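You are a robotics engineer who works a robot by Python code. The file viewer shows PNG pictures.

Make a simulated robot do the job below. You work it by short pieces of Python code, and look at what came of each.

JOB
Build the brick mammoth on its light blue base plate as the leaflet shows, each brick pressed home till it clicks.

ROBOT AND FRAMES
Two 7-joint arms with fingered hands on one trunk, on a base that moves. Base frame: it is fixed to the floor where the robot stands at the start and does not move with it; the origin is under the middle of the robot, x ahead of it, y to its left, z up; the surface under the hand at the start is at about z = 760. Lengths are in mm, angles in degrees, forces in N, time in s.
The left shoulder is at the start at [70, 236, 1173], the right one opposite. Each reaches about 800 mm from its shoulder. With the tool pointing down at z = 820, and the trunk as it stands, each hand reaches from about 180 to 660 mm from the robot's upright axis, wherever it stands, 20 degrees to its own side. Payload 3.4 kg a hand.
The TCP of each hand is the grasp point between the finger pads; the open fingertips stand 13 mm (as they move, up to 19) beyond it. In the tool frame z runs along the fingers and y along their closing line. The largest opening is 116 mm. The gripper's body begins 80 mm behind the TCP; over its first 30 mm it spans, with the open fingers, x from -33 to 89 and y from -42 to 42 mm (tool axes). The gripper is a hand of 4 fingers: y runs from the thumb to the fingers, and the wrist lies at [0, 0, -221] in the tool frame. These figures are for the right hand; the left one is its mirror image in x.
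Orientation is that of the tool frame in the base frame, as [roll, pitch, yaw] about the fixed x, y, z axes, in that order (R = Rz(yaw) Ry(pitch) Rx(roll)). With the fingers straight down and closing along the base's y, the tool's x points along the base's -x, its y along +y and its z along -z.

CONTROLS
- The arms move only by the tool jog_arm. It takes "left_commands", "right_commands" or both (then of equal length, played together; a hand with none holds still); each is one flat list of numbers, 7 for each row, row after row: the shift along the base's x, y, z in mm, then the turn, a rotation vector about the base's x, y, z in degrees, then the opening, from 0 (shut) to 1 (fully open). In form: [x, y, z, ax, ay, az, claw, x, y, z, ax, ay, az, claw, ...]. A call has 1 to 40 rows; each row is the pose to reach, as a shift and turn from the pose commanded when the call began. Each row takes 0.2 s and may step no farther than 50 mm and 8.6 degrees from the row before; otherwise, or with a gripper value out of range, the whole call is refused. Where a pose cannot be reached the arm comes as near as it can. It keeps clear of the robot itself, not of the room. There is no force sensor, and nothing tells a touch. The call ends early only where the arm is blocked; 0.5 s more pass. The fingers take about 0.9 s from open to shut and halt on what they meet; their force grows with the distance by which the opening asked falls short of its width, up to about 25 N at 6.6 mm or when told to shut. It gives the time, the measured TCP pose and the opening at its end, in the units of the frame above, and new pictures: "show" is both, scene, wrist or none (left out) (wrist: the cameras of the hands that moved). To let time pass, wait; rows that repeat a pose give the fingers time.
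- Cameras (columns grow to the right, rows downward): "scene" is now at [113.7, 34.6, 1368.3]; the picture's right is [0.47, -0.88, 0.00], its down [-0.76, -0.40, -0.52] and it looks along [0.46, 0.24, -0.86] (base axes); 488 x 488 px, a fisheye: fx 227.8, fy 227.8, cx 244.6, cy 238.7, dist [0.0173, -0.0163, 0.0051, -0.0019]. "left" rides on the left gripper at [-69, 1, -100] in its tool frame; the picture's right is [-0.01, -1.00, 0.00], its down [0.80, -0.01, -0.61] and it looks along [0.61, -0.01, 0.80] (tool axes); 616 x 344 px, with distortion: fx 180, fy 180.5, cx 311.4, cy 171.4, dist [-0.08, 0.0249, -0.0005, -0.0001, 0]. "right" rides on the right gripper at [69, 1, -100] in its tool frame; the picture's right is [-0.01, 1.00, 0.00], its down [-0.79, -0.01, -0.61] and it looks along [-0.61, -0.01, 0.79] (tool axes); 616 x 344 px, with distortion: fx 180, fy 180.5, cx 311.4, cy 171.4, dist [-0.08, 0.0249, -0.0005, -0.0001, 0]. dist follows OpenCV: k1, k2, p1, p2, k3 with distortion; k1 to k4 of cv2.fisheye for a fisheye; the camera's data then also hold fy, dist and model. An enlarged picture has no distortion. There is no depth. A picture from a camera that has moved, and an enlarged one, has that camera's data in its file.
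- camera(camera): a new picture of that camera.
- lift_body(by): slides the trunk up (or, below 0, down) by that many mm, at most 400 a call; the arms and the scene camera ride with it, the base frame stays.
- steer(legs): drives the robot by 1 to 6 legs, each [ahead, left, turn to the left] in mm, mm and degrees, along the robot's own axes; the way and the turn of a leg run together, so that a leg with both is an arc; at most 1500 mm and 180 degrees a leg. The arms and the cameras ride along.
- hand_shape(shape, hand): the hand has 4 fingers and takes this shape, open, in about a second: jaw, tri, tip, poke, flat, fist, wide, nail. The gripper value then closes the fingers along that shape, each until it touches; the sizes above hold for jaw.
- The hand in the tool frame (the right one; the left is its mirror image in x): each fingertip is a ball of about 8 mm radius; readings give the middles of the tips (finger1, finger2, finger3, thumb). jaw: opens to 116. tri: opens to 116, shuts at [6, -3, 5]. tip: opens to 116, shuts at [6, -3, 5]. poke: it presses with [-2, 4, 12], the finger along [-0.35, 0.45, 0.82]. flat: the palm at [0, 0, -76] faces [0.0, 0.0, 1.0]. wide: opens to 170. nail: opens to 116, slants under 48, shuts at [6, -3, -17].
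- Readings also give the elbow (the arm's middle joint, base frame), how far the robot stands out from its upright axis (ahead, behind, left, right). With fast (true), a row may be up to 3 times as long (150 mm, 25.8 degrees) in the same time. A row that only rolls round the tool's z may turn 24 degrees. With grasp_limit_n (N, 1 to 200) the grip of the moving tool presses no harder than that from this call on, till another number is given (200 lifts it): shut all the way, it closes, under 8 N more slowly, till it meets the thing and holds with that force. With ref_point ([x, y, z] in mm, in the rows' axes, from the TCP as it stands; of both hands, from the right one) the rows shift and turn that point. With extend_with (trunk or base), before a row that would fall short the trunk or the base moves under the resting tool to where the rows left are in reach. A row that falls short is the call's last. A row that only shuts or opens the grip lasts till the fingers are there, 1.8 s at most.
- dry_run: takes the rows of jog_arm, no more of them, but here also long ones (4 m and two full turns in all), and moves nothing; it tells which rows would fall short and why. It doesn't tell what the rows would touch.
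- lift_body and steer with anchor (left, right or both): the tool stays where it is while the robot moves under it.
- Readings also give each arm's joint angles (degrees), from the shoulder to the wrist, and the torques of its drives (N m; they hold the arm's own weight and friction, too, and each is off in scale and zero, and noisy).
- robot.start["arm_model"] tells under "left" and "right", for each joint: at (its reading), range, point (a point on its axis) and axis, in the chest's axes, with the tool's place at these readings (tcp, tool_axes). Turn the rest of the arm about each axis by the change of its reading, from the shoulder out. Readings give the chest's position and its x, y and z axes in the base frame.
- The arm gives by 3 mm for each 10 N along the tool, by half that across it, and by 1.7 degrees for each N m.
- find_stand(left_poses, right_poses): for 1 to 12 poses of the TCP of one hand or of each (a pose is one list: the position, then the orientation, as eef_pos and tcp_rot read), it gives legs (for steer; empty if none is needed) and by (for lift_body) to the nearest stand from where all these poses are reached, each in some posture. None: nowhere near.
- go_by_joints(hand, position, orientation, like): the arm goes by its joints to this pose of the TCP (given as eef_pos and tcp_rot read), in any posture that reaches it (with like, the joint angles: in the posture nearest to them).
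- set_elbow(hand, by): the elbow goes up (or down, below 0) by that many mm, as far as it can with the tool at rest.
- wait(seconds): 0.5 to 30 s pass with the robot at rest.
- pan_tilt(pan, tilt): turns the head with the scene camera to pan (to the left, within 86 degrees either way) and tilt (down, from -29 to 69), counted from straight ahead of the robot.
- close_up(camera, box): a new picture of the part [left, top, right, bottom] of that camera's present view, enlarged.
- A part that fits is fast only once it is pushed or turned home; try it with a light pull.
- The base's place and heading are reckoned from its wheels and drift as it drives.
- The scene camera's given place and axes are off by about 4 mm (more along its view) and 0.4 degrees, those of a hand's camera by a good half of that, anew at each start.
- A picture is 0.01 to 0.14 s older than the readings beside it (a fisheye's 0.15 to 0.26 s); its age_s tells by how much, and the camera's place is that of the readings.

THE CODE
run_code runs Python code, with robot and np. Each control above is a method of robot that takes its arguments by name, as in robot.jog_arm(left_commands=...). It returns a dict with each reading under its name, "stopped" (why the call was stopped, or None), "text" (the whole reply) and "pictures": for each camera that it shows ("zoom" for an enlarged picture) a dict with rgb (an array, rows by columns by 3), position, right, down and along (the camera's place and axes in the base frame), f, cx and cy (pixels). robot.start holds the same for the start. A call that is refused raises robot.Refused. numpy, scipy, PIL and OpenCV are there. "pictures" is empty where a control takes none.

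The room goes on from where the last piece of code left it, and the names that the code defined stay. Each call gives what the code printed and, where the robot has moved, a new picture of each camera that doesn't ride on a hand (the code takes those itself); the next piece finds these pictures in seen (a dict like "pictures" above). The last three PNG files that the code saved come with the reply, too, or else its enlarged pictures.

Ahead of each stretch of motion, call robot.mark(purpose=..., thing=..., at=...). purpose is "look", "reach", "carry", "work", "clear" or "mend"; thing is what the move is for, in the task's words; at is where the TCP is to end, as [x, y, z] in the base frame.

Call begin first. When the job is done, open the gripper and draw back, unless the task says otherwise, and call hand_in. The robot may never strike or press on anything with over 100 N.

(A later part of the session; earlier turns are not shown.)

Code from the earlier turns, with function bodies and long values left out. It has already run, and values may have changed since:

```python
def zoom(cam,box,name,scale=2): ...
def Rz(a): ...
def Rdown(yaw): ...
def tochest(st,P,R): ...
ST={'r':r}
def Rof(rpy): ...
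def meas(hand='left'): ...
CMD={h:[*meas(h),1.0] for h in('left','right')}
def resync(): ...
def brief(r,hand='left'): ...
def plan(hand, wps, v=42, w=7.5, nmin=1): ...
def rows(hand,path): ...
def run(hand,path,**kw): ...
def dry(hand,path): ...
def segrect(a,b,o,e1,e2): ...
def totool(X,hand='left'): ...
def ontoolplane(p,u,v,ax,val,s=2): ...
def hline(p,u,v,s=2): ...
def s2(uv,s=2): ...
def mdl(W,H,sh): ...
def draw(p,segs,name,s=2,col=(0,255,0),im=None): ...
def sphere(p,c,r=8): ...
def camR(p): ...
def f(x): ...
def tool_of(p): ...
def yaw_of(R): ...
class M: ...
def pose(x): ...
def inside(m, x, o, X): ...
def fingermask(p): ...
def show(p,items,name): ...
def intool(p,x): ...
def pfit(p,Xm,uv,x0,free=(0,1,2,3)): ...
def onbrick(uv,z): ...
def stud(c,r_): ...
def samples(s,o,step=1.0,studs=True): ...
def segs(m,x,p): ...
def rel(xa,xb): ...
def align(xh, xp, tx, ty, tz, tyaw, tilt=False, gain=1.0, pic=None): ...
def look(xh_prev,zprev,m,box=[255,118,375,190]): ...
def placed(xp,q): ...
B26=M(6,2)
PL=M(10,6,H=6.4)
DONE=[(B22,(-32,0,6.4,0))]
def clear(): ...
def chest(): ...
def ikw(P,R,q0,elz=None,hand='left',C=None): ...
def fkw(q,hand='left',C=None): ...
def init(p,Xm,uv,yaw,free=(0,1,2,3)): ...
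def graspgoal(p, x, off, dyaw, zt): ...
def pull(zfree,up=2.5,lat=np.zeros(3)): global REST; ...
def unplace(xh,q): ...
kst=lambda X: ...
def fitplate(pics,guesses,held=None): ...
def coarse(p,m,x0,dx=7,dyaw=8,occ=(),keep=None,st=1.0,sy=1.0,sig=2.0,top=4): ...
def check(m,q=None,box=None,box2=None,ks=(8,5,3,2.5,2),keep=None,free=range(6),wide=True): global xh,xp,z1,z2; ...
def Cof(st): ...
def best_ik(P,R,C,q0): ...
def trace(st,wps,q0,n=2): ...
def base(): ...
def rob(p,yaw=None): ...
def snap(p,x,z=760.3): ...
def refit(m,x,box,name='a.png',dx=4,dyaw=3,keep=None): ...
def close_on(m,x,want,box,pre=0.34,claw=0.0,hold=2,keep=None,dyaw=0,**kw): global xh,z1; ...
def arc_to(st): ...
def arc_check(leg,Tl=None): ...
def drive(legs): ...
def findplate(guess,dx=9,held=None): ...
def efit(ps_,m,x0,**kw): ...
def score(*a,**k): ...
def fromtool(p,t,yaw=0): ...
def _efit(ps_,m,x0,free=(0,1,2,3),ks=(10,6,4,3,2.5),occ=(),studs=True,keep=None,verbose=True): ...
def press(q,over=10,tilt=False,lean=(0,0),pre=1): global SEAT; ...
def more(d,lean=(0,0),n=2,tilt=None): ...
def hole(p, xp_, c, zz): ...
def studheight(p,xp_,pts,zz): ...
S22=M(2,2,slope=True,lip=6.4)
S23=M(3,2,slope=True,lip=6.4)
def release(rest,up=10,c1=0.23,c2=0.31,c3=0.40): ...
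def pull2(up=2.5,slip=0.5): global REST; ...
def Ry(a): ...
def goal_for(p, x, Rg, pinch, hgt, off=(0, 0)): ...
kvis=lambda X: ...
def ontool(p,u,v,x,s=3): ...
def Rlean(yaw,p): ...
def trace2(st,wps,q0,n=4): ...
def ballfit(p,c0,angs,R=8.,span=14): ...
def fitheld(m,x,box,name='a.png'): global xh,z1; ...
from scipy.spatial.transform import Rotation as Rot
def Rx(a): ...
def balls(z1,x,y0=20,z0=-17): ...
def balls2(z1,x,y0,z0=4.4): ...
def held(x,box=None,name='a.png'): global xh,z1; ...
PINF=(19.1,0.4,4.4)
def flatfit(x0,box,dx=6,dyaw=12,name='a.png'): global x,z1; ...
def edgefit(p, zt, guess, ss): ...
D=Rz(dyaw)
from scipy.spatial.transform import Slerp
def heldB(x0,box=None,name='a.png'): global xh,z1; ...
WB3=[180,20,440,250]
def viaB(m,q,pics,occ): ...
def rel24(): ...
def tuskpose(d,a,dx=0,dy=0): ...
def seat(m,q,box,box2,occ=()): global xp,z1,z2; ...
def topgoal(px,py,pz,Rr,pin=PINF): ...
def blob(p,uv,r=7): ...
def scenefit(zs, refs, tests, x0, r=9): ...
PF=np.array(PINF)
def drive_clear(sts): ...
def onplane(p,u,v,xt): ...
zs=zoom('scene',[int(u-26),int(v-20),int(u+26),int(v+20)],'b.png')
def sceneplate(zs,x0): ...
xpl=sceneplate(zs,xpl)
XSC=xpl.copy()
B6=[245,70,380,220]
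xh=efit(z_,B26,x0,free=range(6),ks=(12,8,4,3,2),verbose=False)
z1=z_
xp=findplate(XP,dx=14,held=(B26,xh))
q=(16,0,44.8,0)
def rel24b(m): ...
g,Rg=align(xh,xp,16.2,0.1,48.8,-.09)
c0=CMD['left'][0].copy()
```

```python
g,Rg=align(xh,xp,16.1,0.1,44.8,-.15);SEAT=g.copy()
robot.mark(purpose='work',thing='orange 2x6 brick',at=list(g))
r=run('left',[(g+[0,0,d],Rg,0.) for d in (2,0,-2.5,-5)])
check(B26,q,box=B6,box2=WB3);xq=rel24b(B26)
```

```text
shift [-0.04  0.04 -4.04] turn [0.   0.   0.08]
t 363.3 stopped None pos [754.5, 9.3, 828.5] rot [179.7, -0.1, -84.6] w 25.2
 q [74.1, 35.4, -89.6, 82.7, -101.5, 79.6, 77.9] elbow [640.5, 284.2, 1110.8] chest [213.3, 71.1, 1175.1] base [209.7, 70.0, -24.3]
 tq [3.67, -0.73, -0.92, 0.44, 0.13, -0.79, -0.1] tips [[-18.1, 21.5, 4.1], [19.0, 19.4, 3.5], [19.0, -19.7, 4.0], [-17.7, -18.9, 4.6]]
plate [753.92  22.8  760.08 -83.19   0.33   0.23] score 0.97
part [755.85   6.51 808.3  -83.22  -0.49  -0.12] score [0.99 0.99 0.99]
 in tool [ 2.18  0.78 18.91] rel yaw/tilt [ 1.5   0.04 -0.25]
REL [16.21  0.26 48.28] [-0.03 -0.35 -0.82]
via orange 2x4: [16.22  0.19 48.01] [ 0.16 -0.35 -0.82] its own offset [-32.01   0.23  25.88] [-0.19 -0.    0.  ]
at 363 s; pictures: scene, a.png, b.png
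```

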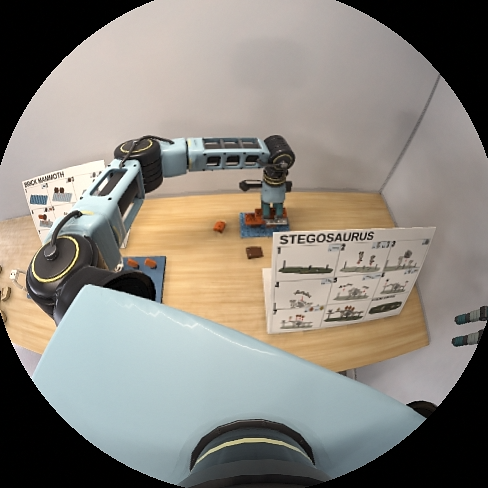

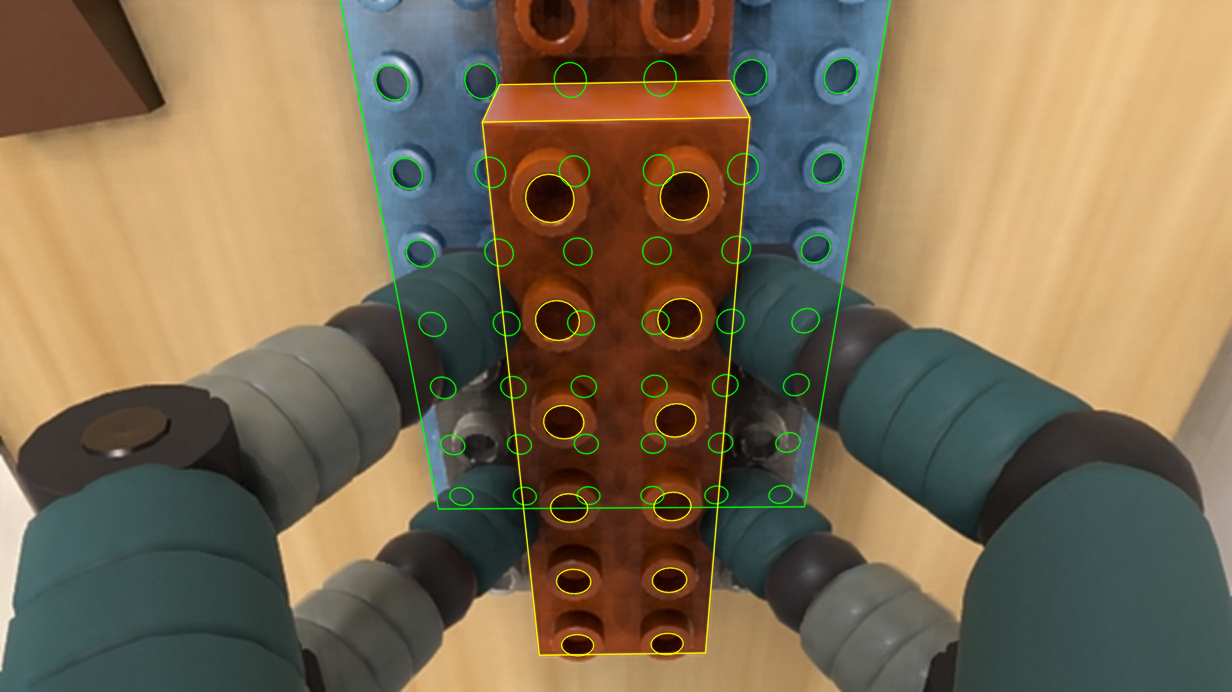

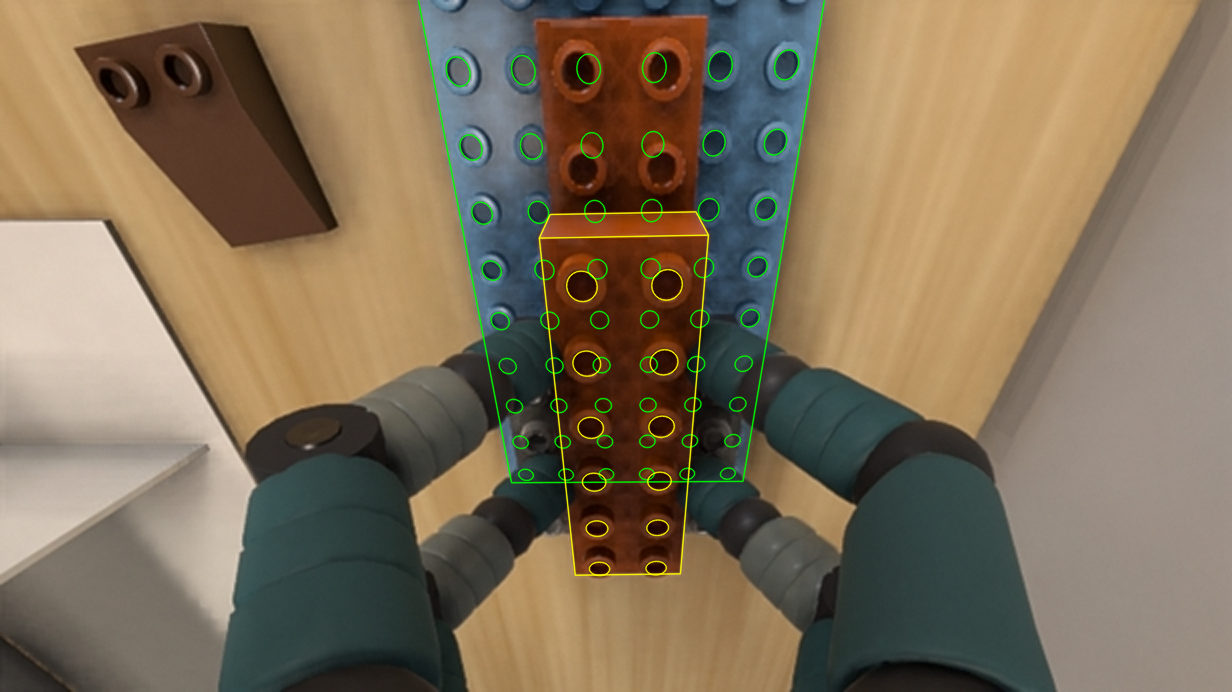

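```python
rest=g+[0,0,3.2]
Rq=Rdown(yaw_of(CMD['left'][1])+(xp[3]-yaw_of(tool_of(z1)[1])))
PM=(0,.2,4.4)
gh=topgoal(14.5,-.5,82,Rq,pin=PM)+[0,0,8.4];print(gh-rest)
robot.mark(purpose='reach',thing='orange 2x6 brick (its top)',at=list(gh))
path=[(g-[0,0,.5],Rg,0.),(rest,Rg,0.),(rest,Rg,.23),(rest+[0,0,1.5],Rg,.31),(rest+[0,0,9],Rg,.36),(gh+[0,0,1],Rq,.30),(gh,Rq,0.)]
r=run('left',path)
xs=seat(B26,q,B6,WB3)
Pt,Rt=tool_of(z1);t_,R_=pose(xp);tips=np.array(ST['r']['left_fingertips']);print(((Pt+tips@Rt.T)-t_)@R_)
```

```text
[-1.59 -0.83 19.41]
t 365.3 stopped None pos [754.9, 8.8, 847.0] rot [179.4, 0.1, -83.1] w 17.2
 q [75.7, 36.1, -88.6, 84.7, -100.4, 82.2, 80.2] elbow [643.4, 289.5, 1120.0] chest [215.9, 68.8, 1174.9] base [209.7, 70.0, -24.3]
 tq [12.46, -0.69, 4.94, 1.22, -0.03, -0.01, -0.03] tips [[-19.2, 16.6, 5.4], [18.9, 17.1, 4.5], [18.6, -16.3, 4.4], [-18.2, -14.8, 3.7]]
plate [754.1   21.52 760.06 -83.32  -0.08   0.06] score 0.90
REL [16.28  0.16 48.02] [ 0.06 -0.07 -0.09] score 1.00
[[ -4.8  -16.81  80.05]
 [ 33.3  -17.24  80.9 ]
 [ 32.94  16.16  80.66]
 [ -3.85  14.61  81.43]]
at 366 s; pictures: scene, a.png, b.png
```

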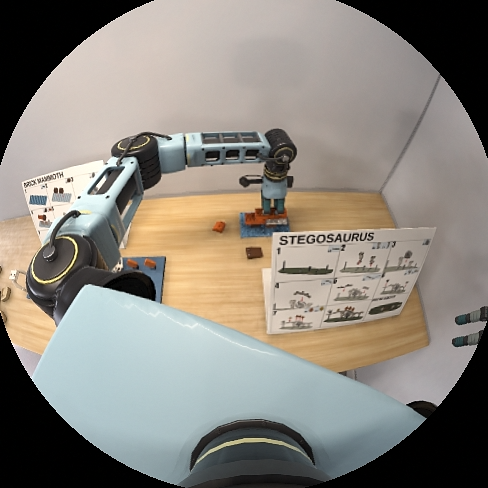

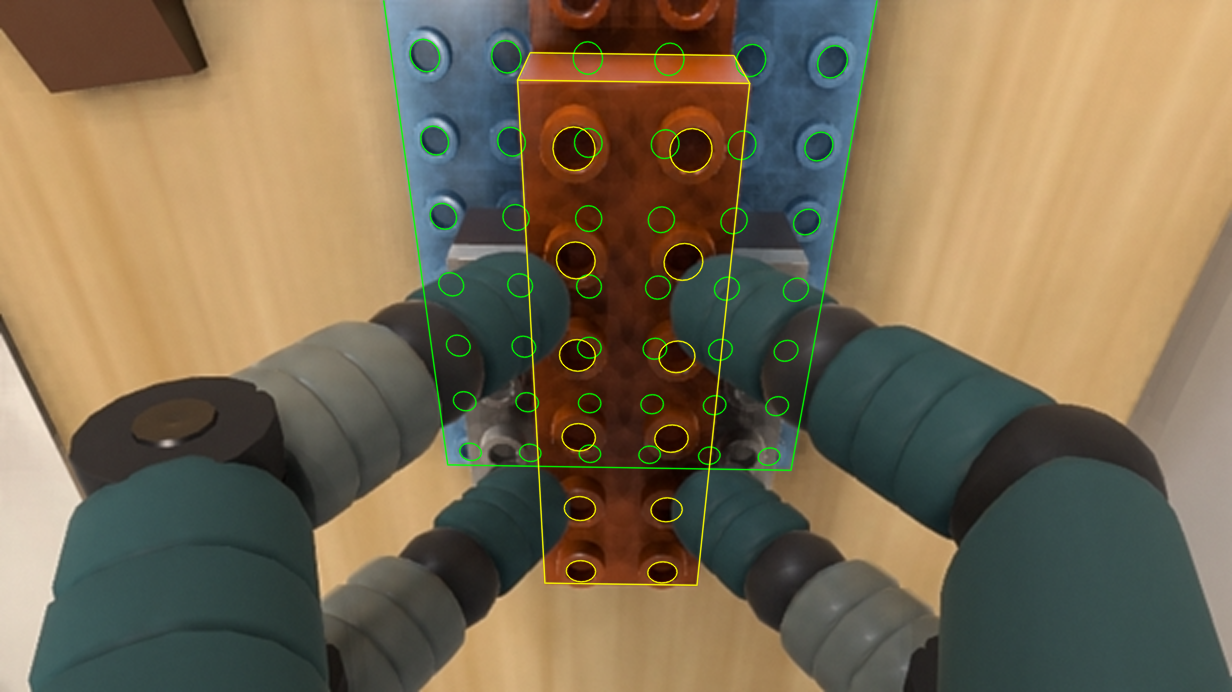

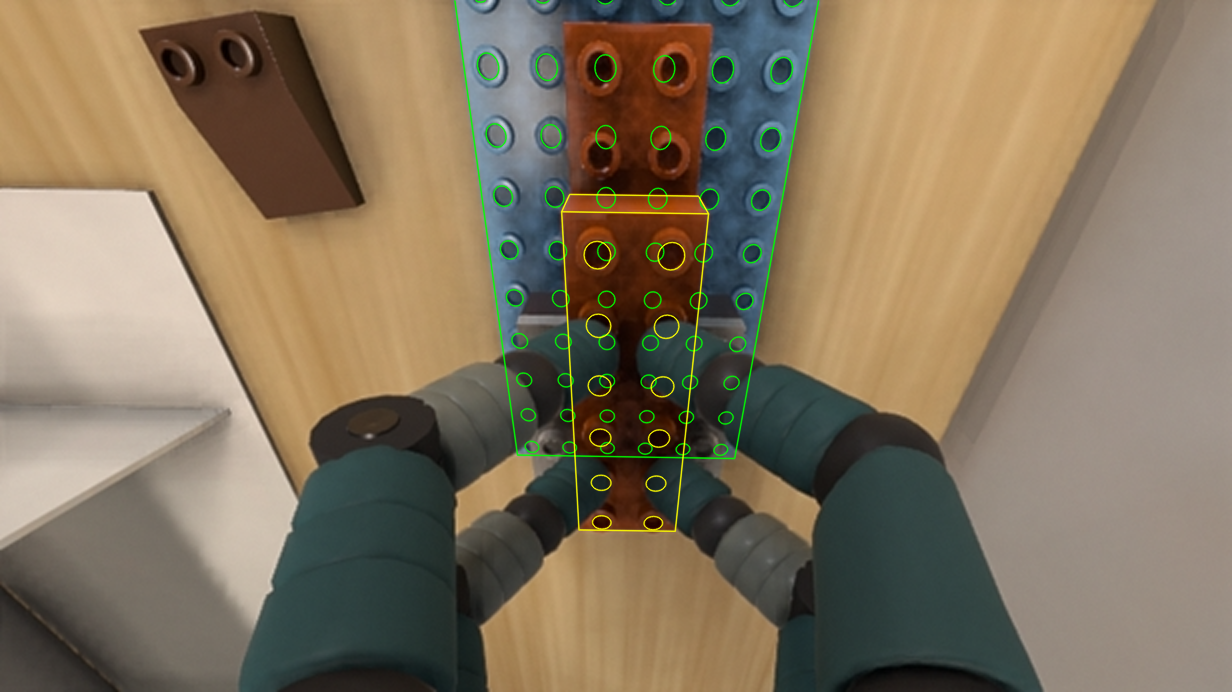

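```python
gs=topgoal(14.3,-.8,73.5,Rq,pin=PM)
robot.mark(purpose='work',thing='orange 2x6 brick',at=list(gs))
r=run('left',[(gs+[0,0,d],Rq,0.) for d in (6.5,3.5,0,-4,-8,-11.5,-14,-16)])
xs=seat(B26,q,B6,WB3)
Pt,Rt=tool_of(z1);t_,R_=pose(xp);tips=np.array(ST['r']['left_fingertips']);print(((Pt+tips@Rt.T)-t_)@R_)
```

```text
t 367.8 stopped None pos [748.6, 6.5, 839.9] rot [179.6, 0.9, -82.9] w 0.0
 q [74.9, 34.9, -89.1, 83.1, -101.0, 81.9, 80.2] elbow [640.3, 280.4, 1113.1] chest [209.3, 71.1, 1175.1] base [209.7, 70.0, -24.4]
 tq [-0.08, 1.71, -4.68, -2.68, -1.74, -1.3, -0.13] tips [[-19.3, 4.1, 2.9], [18.4, 6.6, 2.5], [19.7, -2.1, 1.5], [-17.9, -5.1, 4.3]]
plate [755.94  21.25 759.84 -83.36   0.02   0.24] score 0.90
REL [16.18  0.28 46.65] [-0.03 -0.45  5.23] score 0.87
[[ -5.33 -10.69  76.24]
 [ 32.38 -13.01  76.21]
 [ 33.65  -4.3   77.14]
 [ -3.99  -1.49  74.76]]
at 368 s; pictures: scene, a.png, b.png
```

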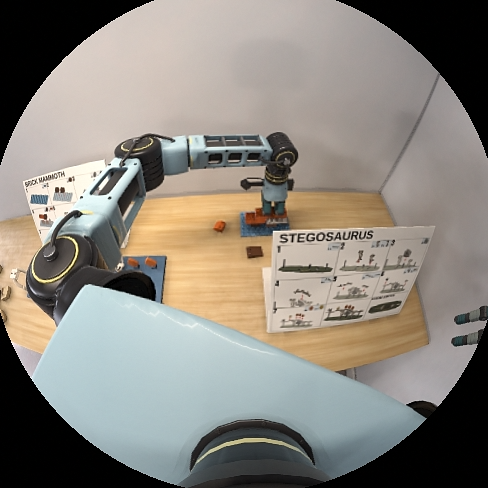

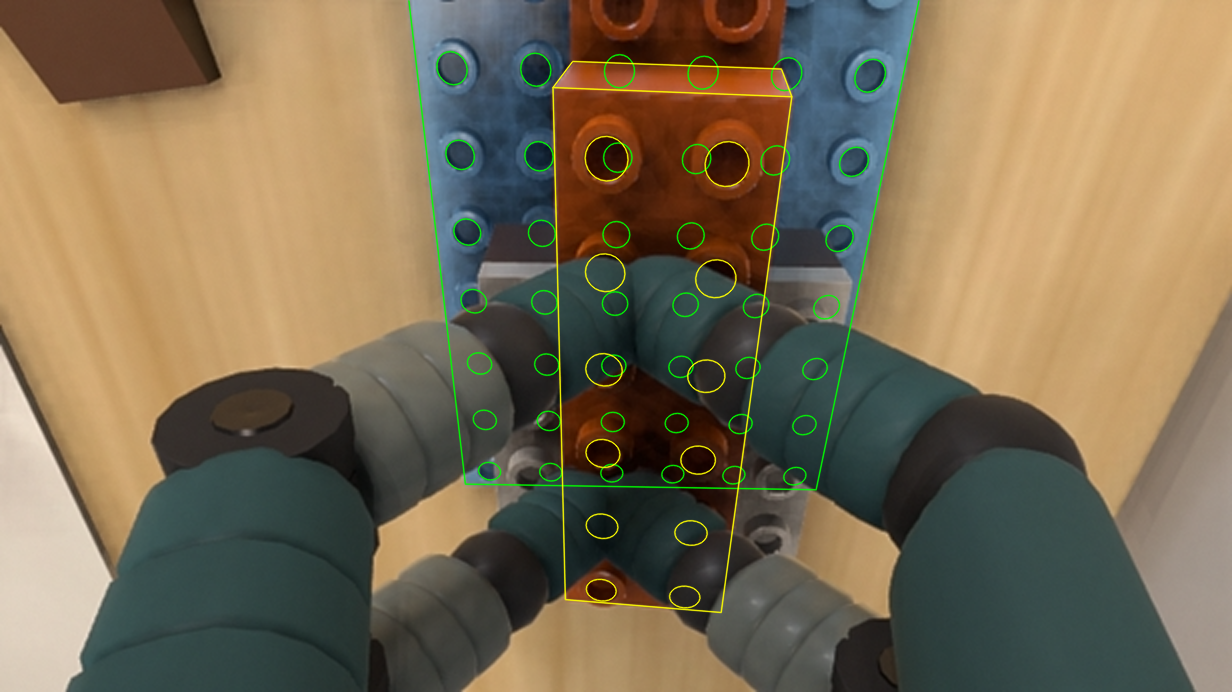

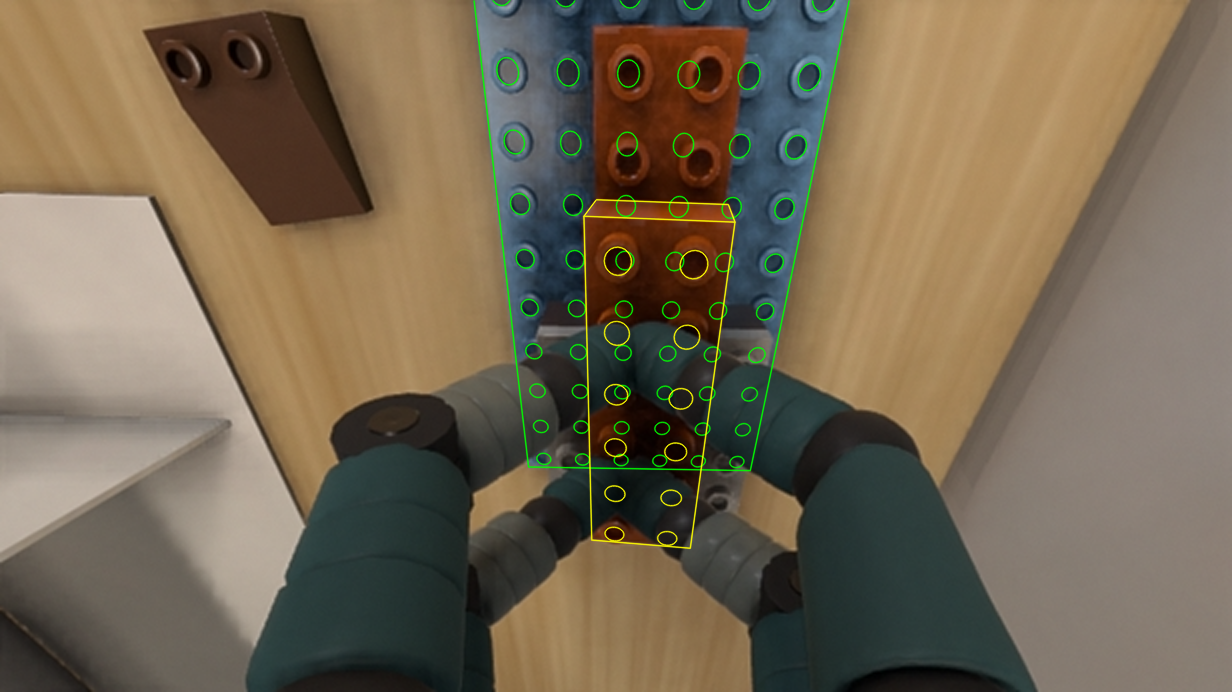

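```python
Rp=pose(xp)[1];ey=Rp[:,1]
gs2=gs+ey*6.0+[0,0,.5]
robot.mark(purpose='mend',thing='orange 2x6 brick',at=list(gs2))
path=[(gs+[0,0,d],Rq,0.) for d in (-8,1)]+[(gs+ey*3+[0,0,7],Rq,0.),(gs2+[0,0,6.5],Rq,0.)]
path+=[(gs2+[0,0,d]+ey*max(0,-d)*.1,Rq,0.) for d in (3.5,0,-4,-8,-11.5,-14,-16)]
r=run('left',path)
xs=seat(B26,q,B6,WB3)
Pt,Rt=tool_of(z1);t_,R_=pose(xp);tips=np.array(ST['r']['left_fingertips']);print(((Pt+tips@Rt.T)-t_)@R_)
```

```text
t 370.4 stopped None pos [761.8, 7.4, 839.4] rot [-179.6, 0.5, -83.2] w 0.0
 q [75.8, 34.6, -90.0, 81.4, -100.8, 80.8, 78.8] elbow [641.7, 282.9, 1118.8] chest [213.3, 69.8, 1176.0] base [209.8, 70.0, -24.3]
 tq [-2.81, -1.85, -5.41, 1.02, 1.33, -0.41, 0.06] tips [[-18.8, 5.7, 4.8], [18.4, 6.6, 2.5], [19.7, -2.1, 1.5], [-19.0, -3.0, 3.3]]
plate [757.45  20.85 759.78 -83.29  -0.17   0.03] score 0.96
REL [16.31  0.07 44.97] [ 0.15 -0.1   0.12] score 0.83
[[-4.23 -0.84 73.93]
 [33.   -1.67 75.91]
 [34.28  7.02 76.98]
 [-4.43  7.84 75.52]]
at 370 s; pictures: scene, a.png, b.png
```

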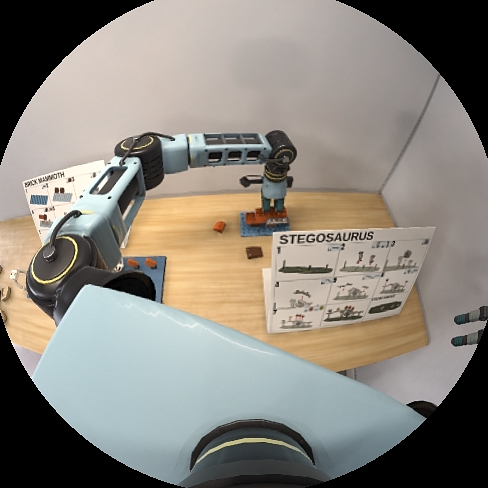

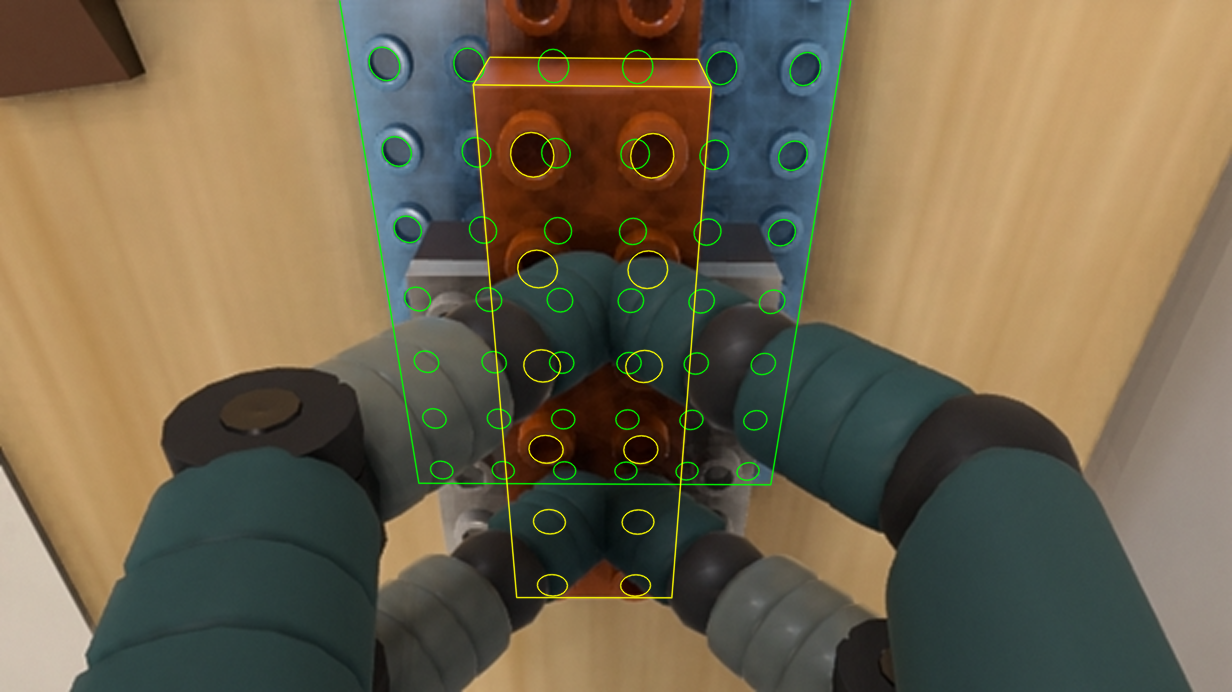

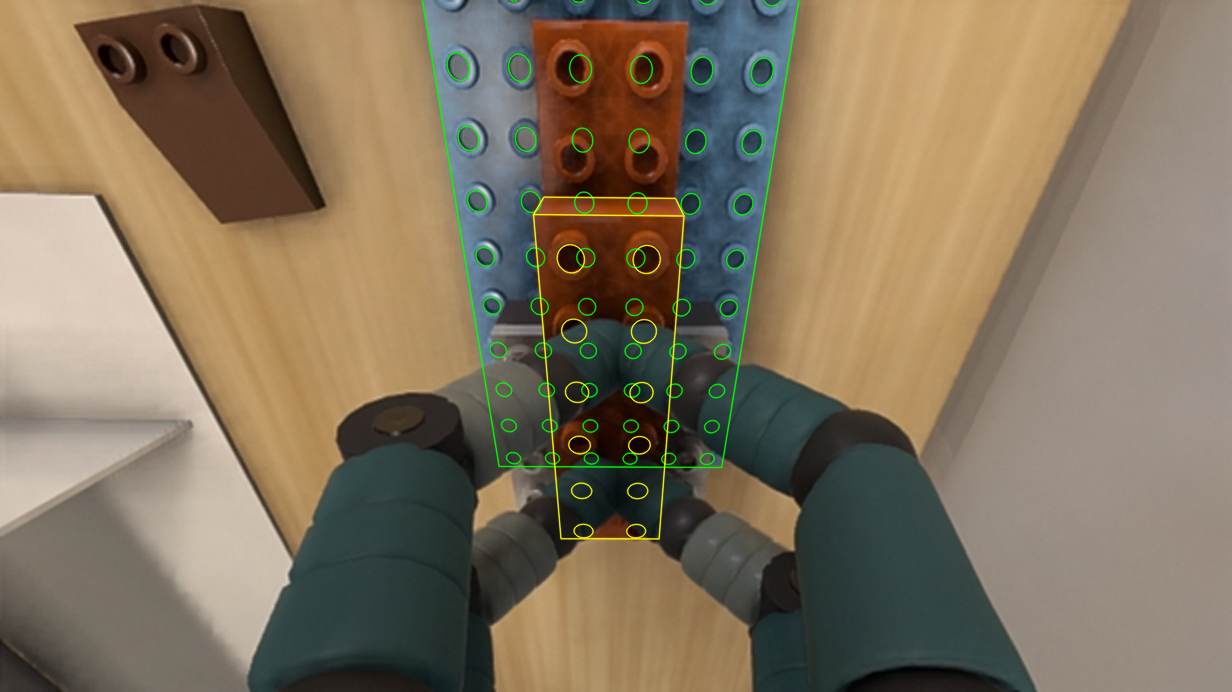

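```python
DONE.append((B26,q));XP=xp.copy()
for nm in ('S22','S23'):
    m=globals()[nm];print(nm,type(m),[ (k,np.round(np.min(v,0),1).tolist(),np.round(np.max(v,0),1).tolist()) for k,v in (m.items() if isinstance(m,dict) else enumerate(m)) if isinstance(v,np.ndarray) and v.ndim==2])
zs=zoom('scene',[205,205,275,270],'c.png')
xpl=sceneplate(zs,XSC+np.r_[XP[:2]-[753.3,19.2],0,0,0,0]);D=XP[:3]-xpl[:3];print('offset',D)
res={}
for nm,m,g0 in (('o',S22,[730,172,xpl[2],72,0,0]),('b',S23,[646,50,xpl[2],-74,0,0])):
    g0=np.array(g0,float);cs=[efit(zs,m,a,free=(0,1,3),ks=(5,3,2,1.5),verbose=False) for a in coarse(zs,m,g0,dx=14,dyaw=10,top=4)]
    sc=[score(zs,m,a) for a in cs];res[nm]=cs[int(np.argmax(sc))];print(nm,res[nm],np.round(sc,2))
show(zs,[(S22,res['o']),(S23,res['b']),(PL,xpl)],'a.png')
```

```text
Traceback (most recent call last):
  File "code243", line 3, in <module>
    m=globals()[nm];print(nm,type(m),[ (k,np.round(np.min(v,0),1).tolist(),np.round(np.max(v,0),1).tolist()) for k,v in (m.items() if isinstance(m,dict) else enumerate(m)) if isinstance(v,np.ndarray) and v.ndim==2])
                                                                                                                                                              ~~~~~~~~~^^^
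TypeError: 'M' object is not iterable
at 370 s; pictures: none, as the robot has not moved
```

```python
for nm in ('S22','S23'):
    m=globals()[nm];print(nm,[(k,np.round(np.min(v,0),1).tolist(),np.round(np.max(v,0),1).tolist()) for k,v in vars(m).items() if isinstance(v,np.ndarray) and v.ndim==2])
print(len(DONE))
zs=zoom('scene',[205,205,275,270],'c.png')
xpl=sceneplate(zs,XSC+np.r_[XP[:2]-[753.3,19.2],0,0,0,0]);D=XP[:3]-xpl[:3];print('offset',D)
res={}
for nm,m,g0 in (('o',S22,[730,172,xpl[2],72,0,0]),('b',S23,[646,50,xpl[2],-74,0,0])):
    g0=np.array(g0,float);cs=[efit(zs,m,a,free=(0,1,3),ks=(5,3,2,1.5),verbose=False) for a in coarse(zs,m,g0,dx=14,dyaw=10,top=4)]
    sc=[score(zs,m,a) for a in cs];res[nm]=cs[int(np.argmax(sc))];print(nm,res[nm],np.round(sc,2))
show(zs,[(S22,res['o']),(S23,res['b']),(PL,xpl)],'a.png')
```

```text
S22 [('V', [-15.8, -15.8, 0.0], [15.8, 15.8, 19.2]), ('studs', [-8.0, -8.0, 19.2], [-8.0, 8.0, 19.2])]
S23 [('V', [-23.8, -15.8, 0.0], [23.8, 15.8, 19.2]), ('studs', [-16.0, -8.0, 19.2], [-16.0, 8.0, 19.2])]
9
plate [761.    15.26 757.45 -83.35   0.     0.  ] 0.99
offset [-3.55  5.6   2.33]
o [734.59 161.89 757.45  70.65   0.     0.  ] [0.91 0.91 0.91 0.91]
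b [647.7   43.86 757.45 -75.26   0.     0.  ] [0.86 0.86 0.86 0.86]
at 370 s; pictures: c.png, a.png
```

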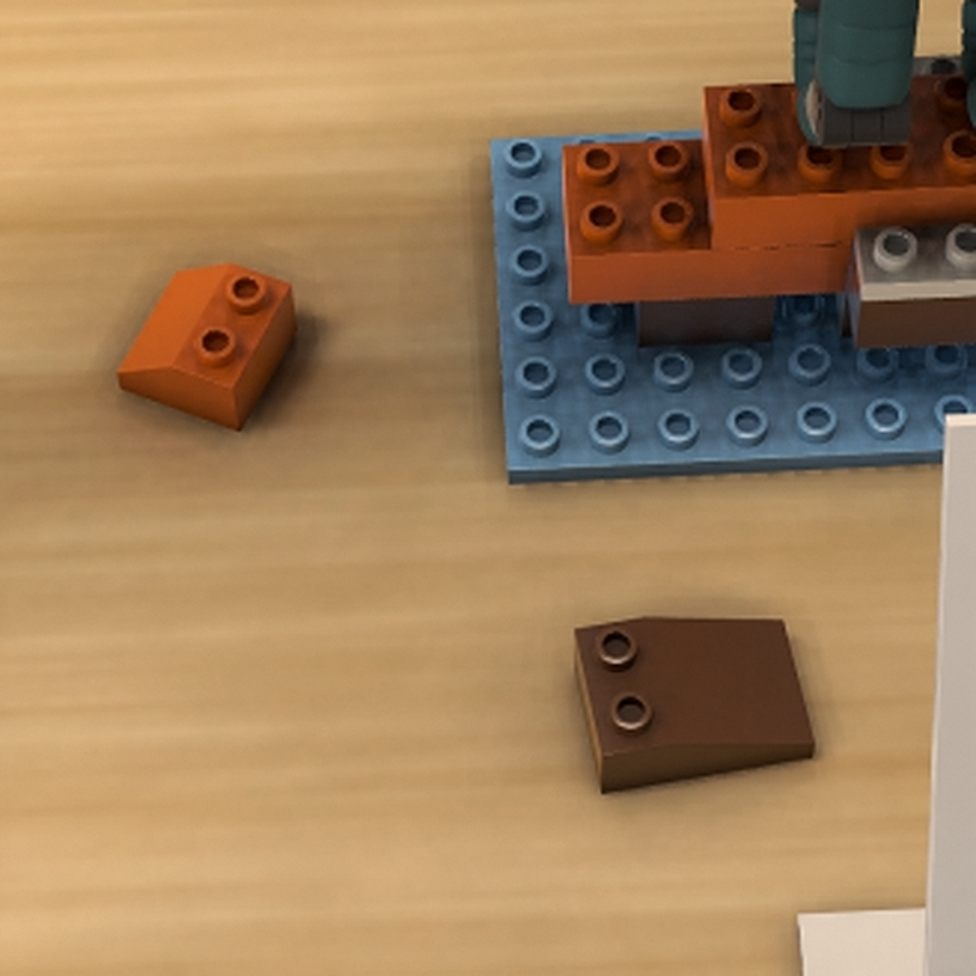

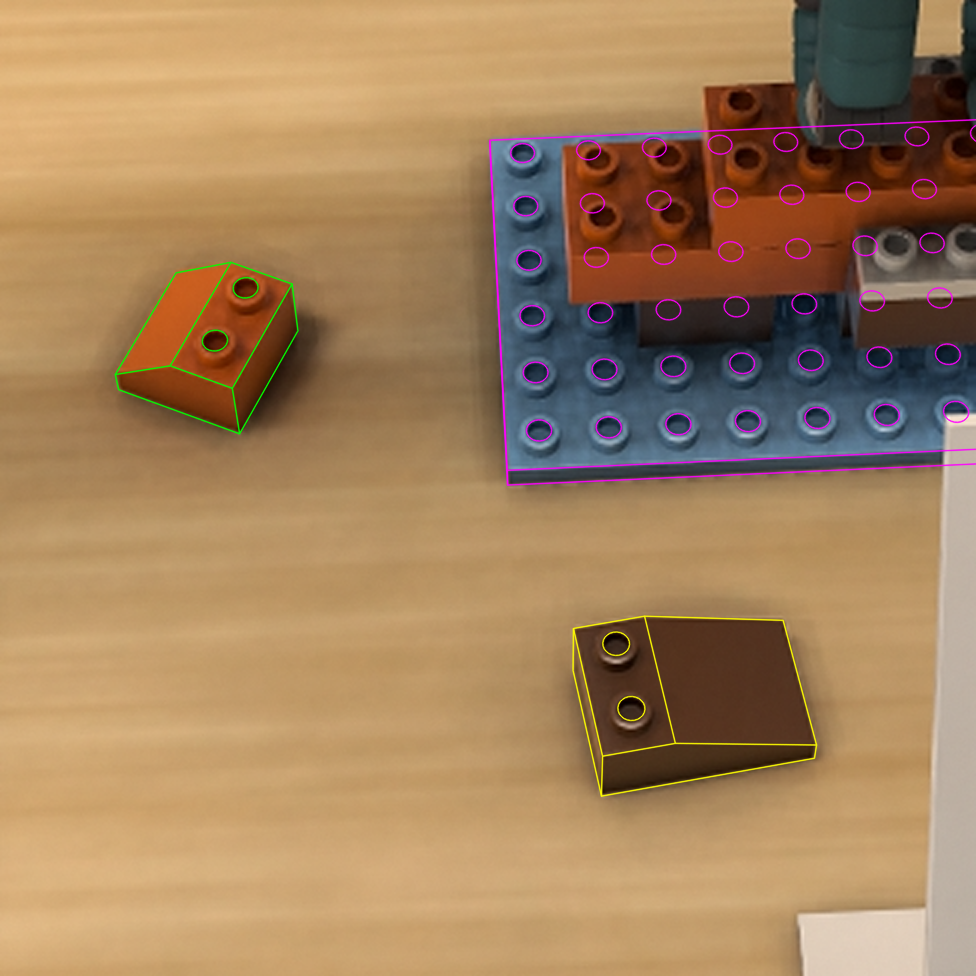

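```python
xo=res['o'].copy();xo[:3]+=D;xbn=res['b'].copy();xbn[:3]+=D
Rg=Rlean(xo[3]-180,-5)
wpos=xo[:3]+Rz(xo[3])@np.array([-2,0,10.5])-Rg@PF;print(wpos)
robot.mark(purpose='clear',thing='orange 2x6 brick',at=list(gs2+[0,0,20]))
p1=[(gs2+[0,0,d],Rq,0.) for d in (-9,0,14)]
CM=list(CMD['left']);CMD['left']=list(p1[-1])
p2=plan('left',[(gs2+[-6,30,32],Rlean(-88,-1),.15),(np.r_[wpos[:2]+[1,-22],848],Rlean(-106,-4.5),.44),(wpos+[0,0,26],Rg,.48)],v=34,w=7.5)
CMD['left']=CM
r=run('left',p1)
robot.mark(purpose='reach',thing='orange slope',at=list(wpos))
r=run('left',p2);clear()
z1,x=refit(S22,xo,[265,110,360,200],dx=6,dyaw=5)
```

```text
[736.93 183.06 776.33]
t 371.6 stopped None pos [759.2, 9.2, 854.8] rot [179.8, 0.3, -83.1] w 0.0
 q [77.1, 36.5, -89.0, 84.7, -99.6, 82.5, 79.9] elbow [641.9, 291.1, 1124.1] chest [216.8, 69.4, 1175.6] base [209.7, 70.0, -24.3]
 tq [12.95, -0.55, 5.13, 0.91, -0.01, 0.02, -0.05] tips [[-18.8, 5.7, 4.8], [18.4, 6.6, 2.5], [19.7, -2.1, 1.5], [-18.0, -4.0, 2.6]]
t 373.7 stopped None pos [737.8, 183.1, 801.9] rot [179.4, 5.2, -109.3] w 54.8
 q [70.6, 64.6, -94.0, 104.9, -107.3, 75.8, 48.6] elbow [595.0, 417.2, 1126.7] chest [216.7, 70.4, 1175.0] base [209.7, 70.0, -24.3]
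 tq [8.83, 2.19, 4.57, 1.59, -0.21, -0.06, 0.04] tips [[-18.3, 35.5, 4.3], [19.4, 35.3, 5.0], [19.6, -34.8, 4.3], [-18.2, -36.1, 4.5]]
 clearance (axis) steg fore 228 upper 325 hand 228 | mam fore 194 upper 196 hand 319
part [731.73 164.39 759.42  70.82   0.     0.  ] [0.89 0.89 0.89]
 in tool [20.05  1.74 40.36] rel yaw/tilt [-179.62   -5.13    0.58]
at 374 s; pictures: scene, a.png
```

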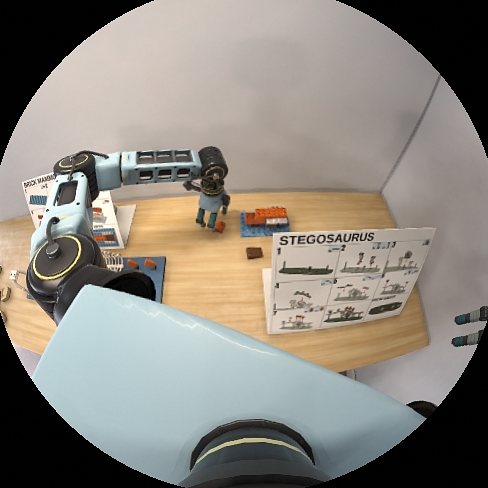

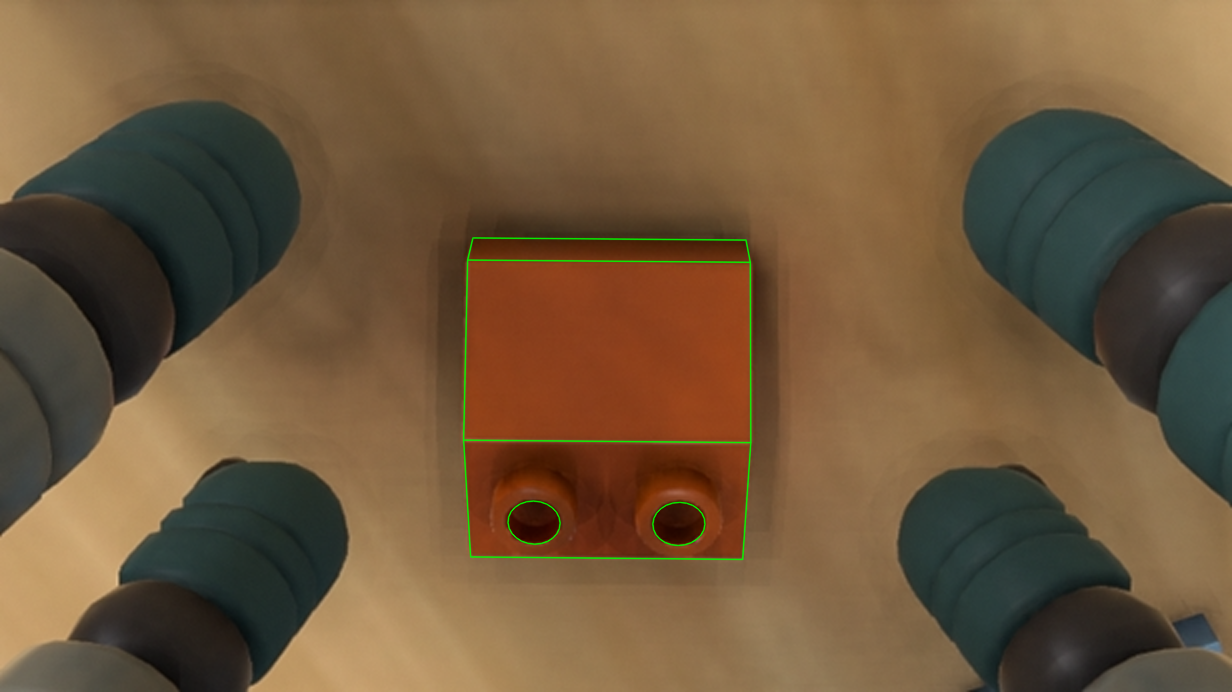

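```python
Rg=Rz(x[3]-180-yaw_of(tool_of(z1)[1]))@CMD['left'][1]
g=goal_for(z1,x,Rg,PINF,10.3,(-1.5,0));print(g-CMD['left'][0])
robot.mark(purpose='reach',thing='orange slope',at=list(g))
r=run('left',plan('left',[(g,Rg,.42)],v=12,nmin=3))
SB=[265,125,360,215]
z1,x=refit(S22,x,SB)
Pt,Rt=tool_of(z1);print('far pair in part',(Pt+Rt@PF-x[:3])@Rz(x[3]))
```

```text
[ -1.55   1.39 -25.62]
t 374.8 stopped None pos [734.5, 185.1, 777.4] rot [179.7, 5.5, -108.9] w 48.4
 q [70.6, 63.1, -98.1, 103.0, -108.8, 71.8, 50.1] elbow [597.8, 412.8, 1121.4] chest [216.4, 69.8, 1174.1] base [209.7, 70.0, -24.3]
 tq [8.77, 2.26, 4.36, 1.54, -0.2, -0.03, 0.03] tips [[-19.1, 32.8, 3.7], [19.8, 31.3, 4.4], [19.7, -32.7, 3.6], [-17.7, -31.4, 4.7]]
part [730.56 166.94 759.9   70.96   0.     0.  ] [0.9 0.9 0.9]
 in tool [18.39 -0.16 14.08] rel yaw/tilt [179.95  -5.45   0.34]
far pair in part [-1.62  0.51  9.58]
at 375 s; pictures: scene, a.png
```

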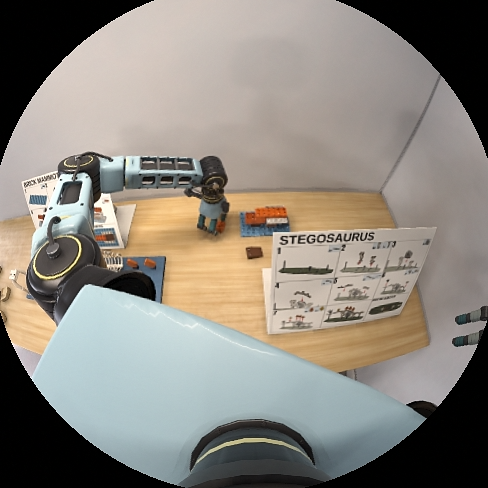

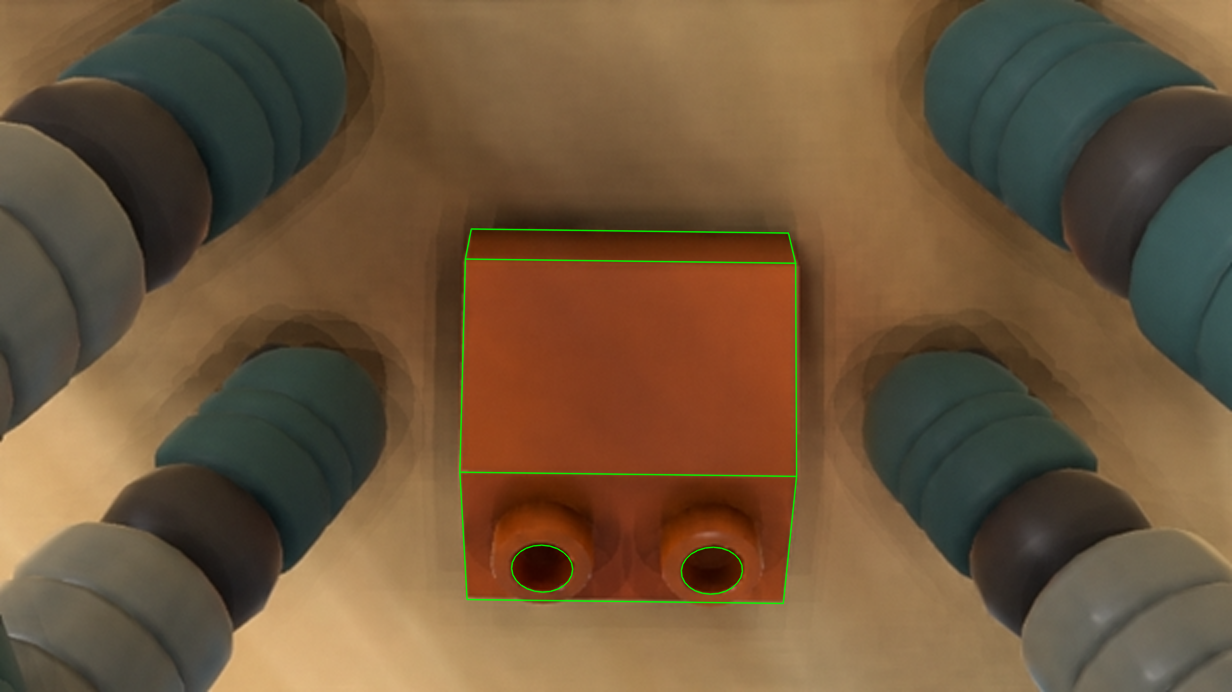

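```python
r=run('left',[(g,Rg,.35)]+[(g,Rg,0.)]*4)
def heldfit(m,x0,box):
    global z1,xh
    z=zoom('left',box,'a.png')
    c=[efit(z,m,a,free=range(6),ks=k,verbose=False) for a in [x0]+coarse(z,m,x0,dx=3,dyaw=4,st=.7,sig=3,top=2) for k in((24,14,8,4,3,2),(10,6,4,3,2))]
    sc=[score(z,m,a) for a in c];xh=c[int(np.argmax(sc))];z1=z
    print('part',xh,np.array(sc));intool(z,xh);show(z,[(m,xh)],'a.png')
heldfit(S22,x,SB)
```

```text
t 381.0 stopped None pos [734.9, 184.8, 774.8] rot [179.7, 5.5, -108.9] w 9.8
 q [70.5, 63.1, -98.1, 103.0, -108.9, 71.7, 50.2] elbow [595.5, 411.0, 1122.6] chest [216.4, 69.8, 1174.1] base [209.7, 70.0, -24.3]
 tq [9.06, 1.59, 4.26, 1.36, -0.1, 0.02, -0.02] tips [[-18.5, 6.1, 2.5], [18.8, 21.3, 4.0], [18.7, -21.0, 4.3], [-18.4, -3.4, 3.1]]
part [729.96 166.59 760.49  70.94   0.24  -1.8 ] [0.81 0.81 0.81 0.82 0.82 0.82]
 in tool [17.61  0.2  12.44] rel yaw/tilt [179.91  -3.58   0.22]
at 381 s; pictures: scene, a.png
```

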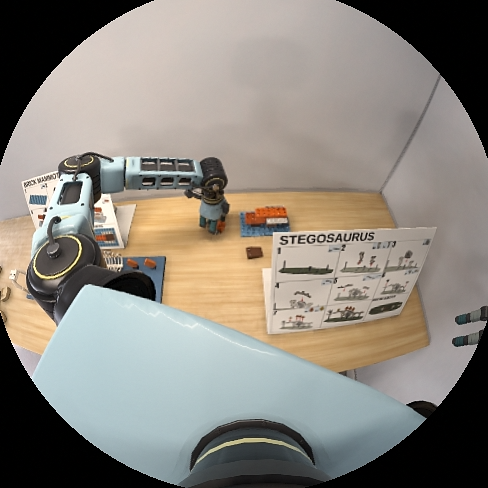

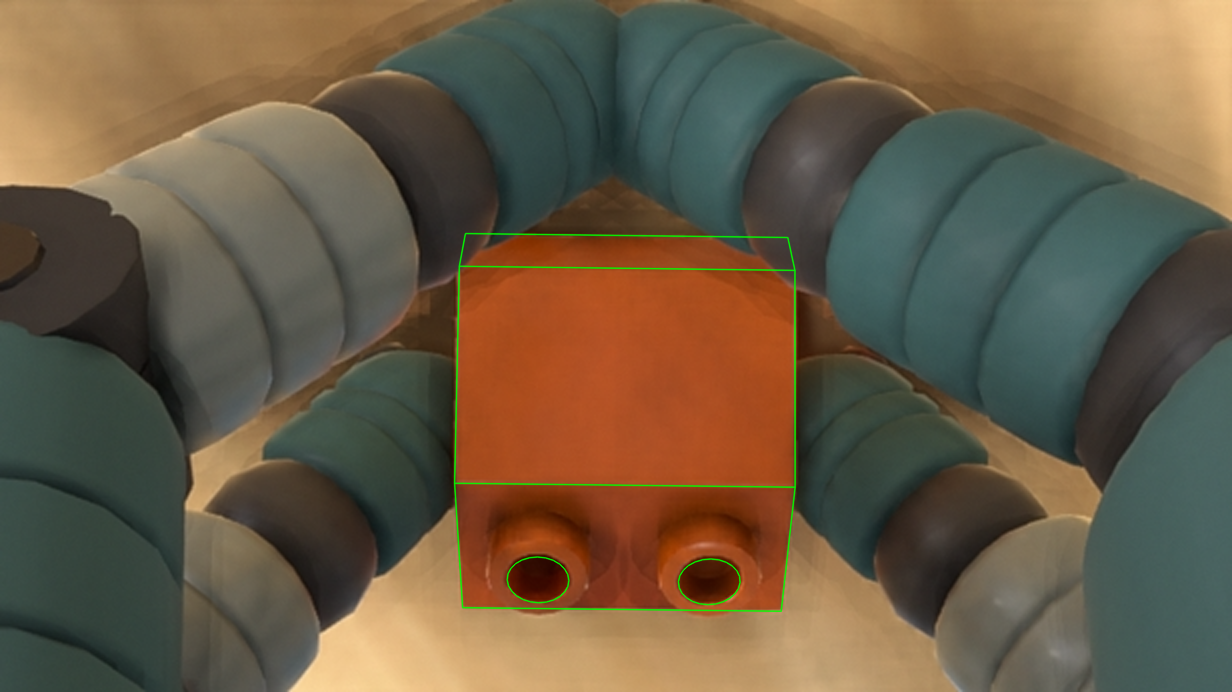

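```python
xl=xh.copy();xl[4:]=0;xh=efit(z1,S22,xl,ks=(8,5,3,2),verbose=False);intool(z1,xh);print(xh,score(z1,S22,xh))
q=(-48,0,44.8,180)
g,Rg=align(xh,xp,-51.5,0,56,180)
robot.mark(purpose='carry',thing='orange slope',at=list(g))
c0,Rc,_=CMD['left'];Rp=pose(xp)[1];sl=Slerp([0,1],Rot.from_matrix([Rc,Rg]))
p1=[(c0+[0,0,5],Rc,0.)]
CM=list(CMD['left']);CMD['left']=list(p1[-1])
p2=plan('left',[(c0+[1,-4,30],sl([.15]).as_matrix()[0],0.),(g+Rp@[-50,-3,10],sl([.75]).as_matrix()[0],0.),(g+Rp@[-12,0,8],Rg,0.),(g,Rg,0.)],v=24,w=6)
CMD['left']=CM
r=run('left',p1+p2)
WS=[200,60,420,260]
check(S22,q,box=SB,box2=WS)
```

```text
in tool [17.97  0.14 12.36] rel yaw/tilt [179.81  -5.38   0.46]
[729.91 166.22 760.54  70.82   0.     0.  ] 0.780450720410612
shift [ 14.25 -93.34  55.27] turn [ 0.    0.   25.88]
t 383.3 stopped None pos [749.5, 91.1, 832.3] rot [179.6, 5.2, -83.1] w 9.8
 q [74.8, 48.0, -91.1, 94.1, -101.9, 83.6, 78.5] elbow [631.3, 344.4, 1119.9] chest [216.5, 69.4, 1174.1] base [209.7, 70.0, -24.3]
 tq [10.81, 0.63, 5.06, 1.32, -0.05, -0.01, 0.05] tips [[-18.5, 6.1, 2.5], [18.8, 21.3, 4.0], [18.7, -21.0, 4.3], [-18.4, -3.4, 3.1]]
plate [756.93  20.73 760.36 -83.23   0.06   0.18] score 0.53
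part [752.92  74.19 817.33  96.98  -0.22  -1.08] score [0.78 0.78 0.   0.46]
 in tool [17.77  0.04 12.41] rel yaw/tilt [-179.81   -4.13    0.52]
REL [-53.74   2.37  56.8 ] [-179.8     0.9     0.16]
at 384 s; pictures: scene, a.png, b.png
```

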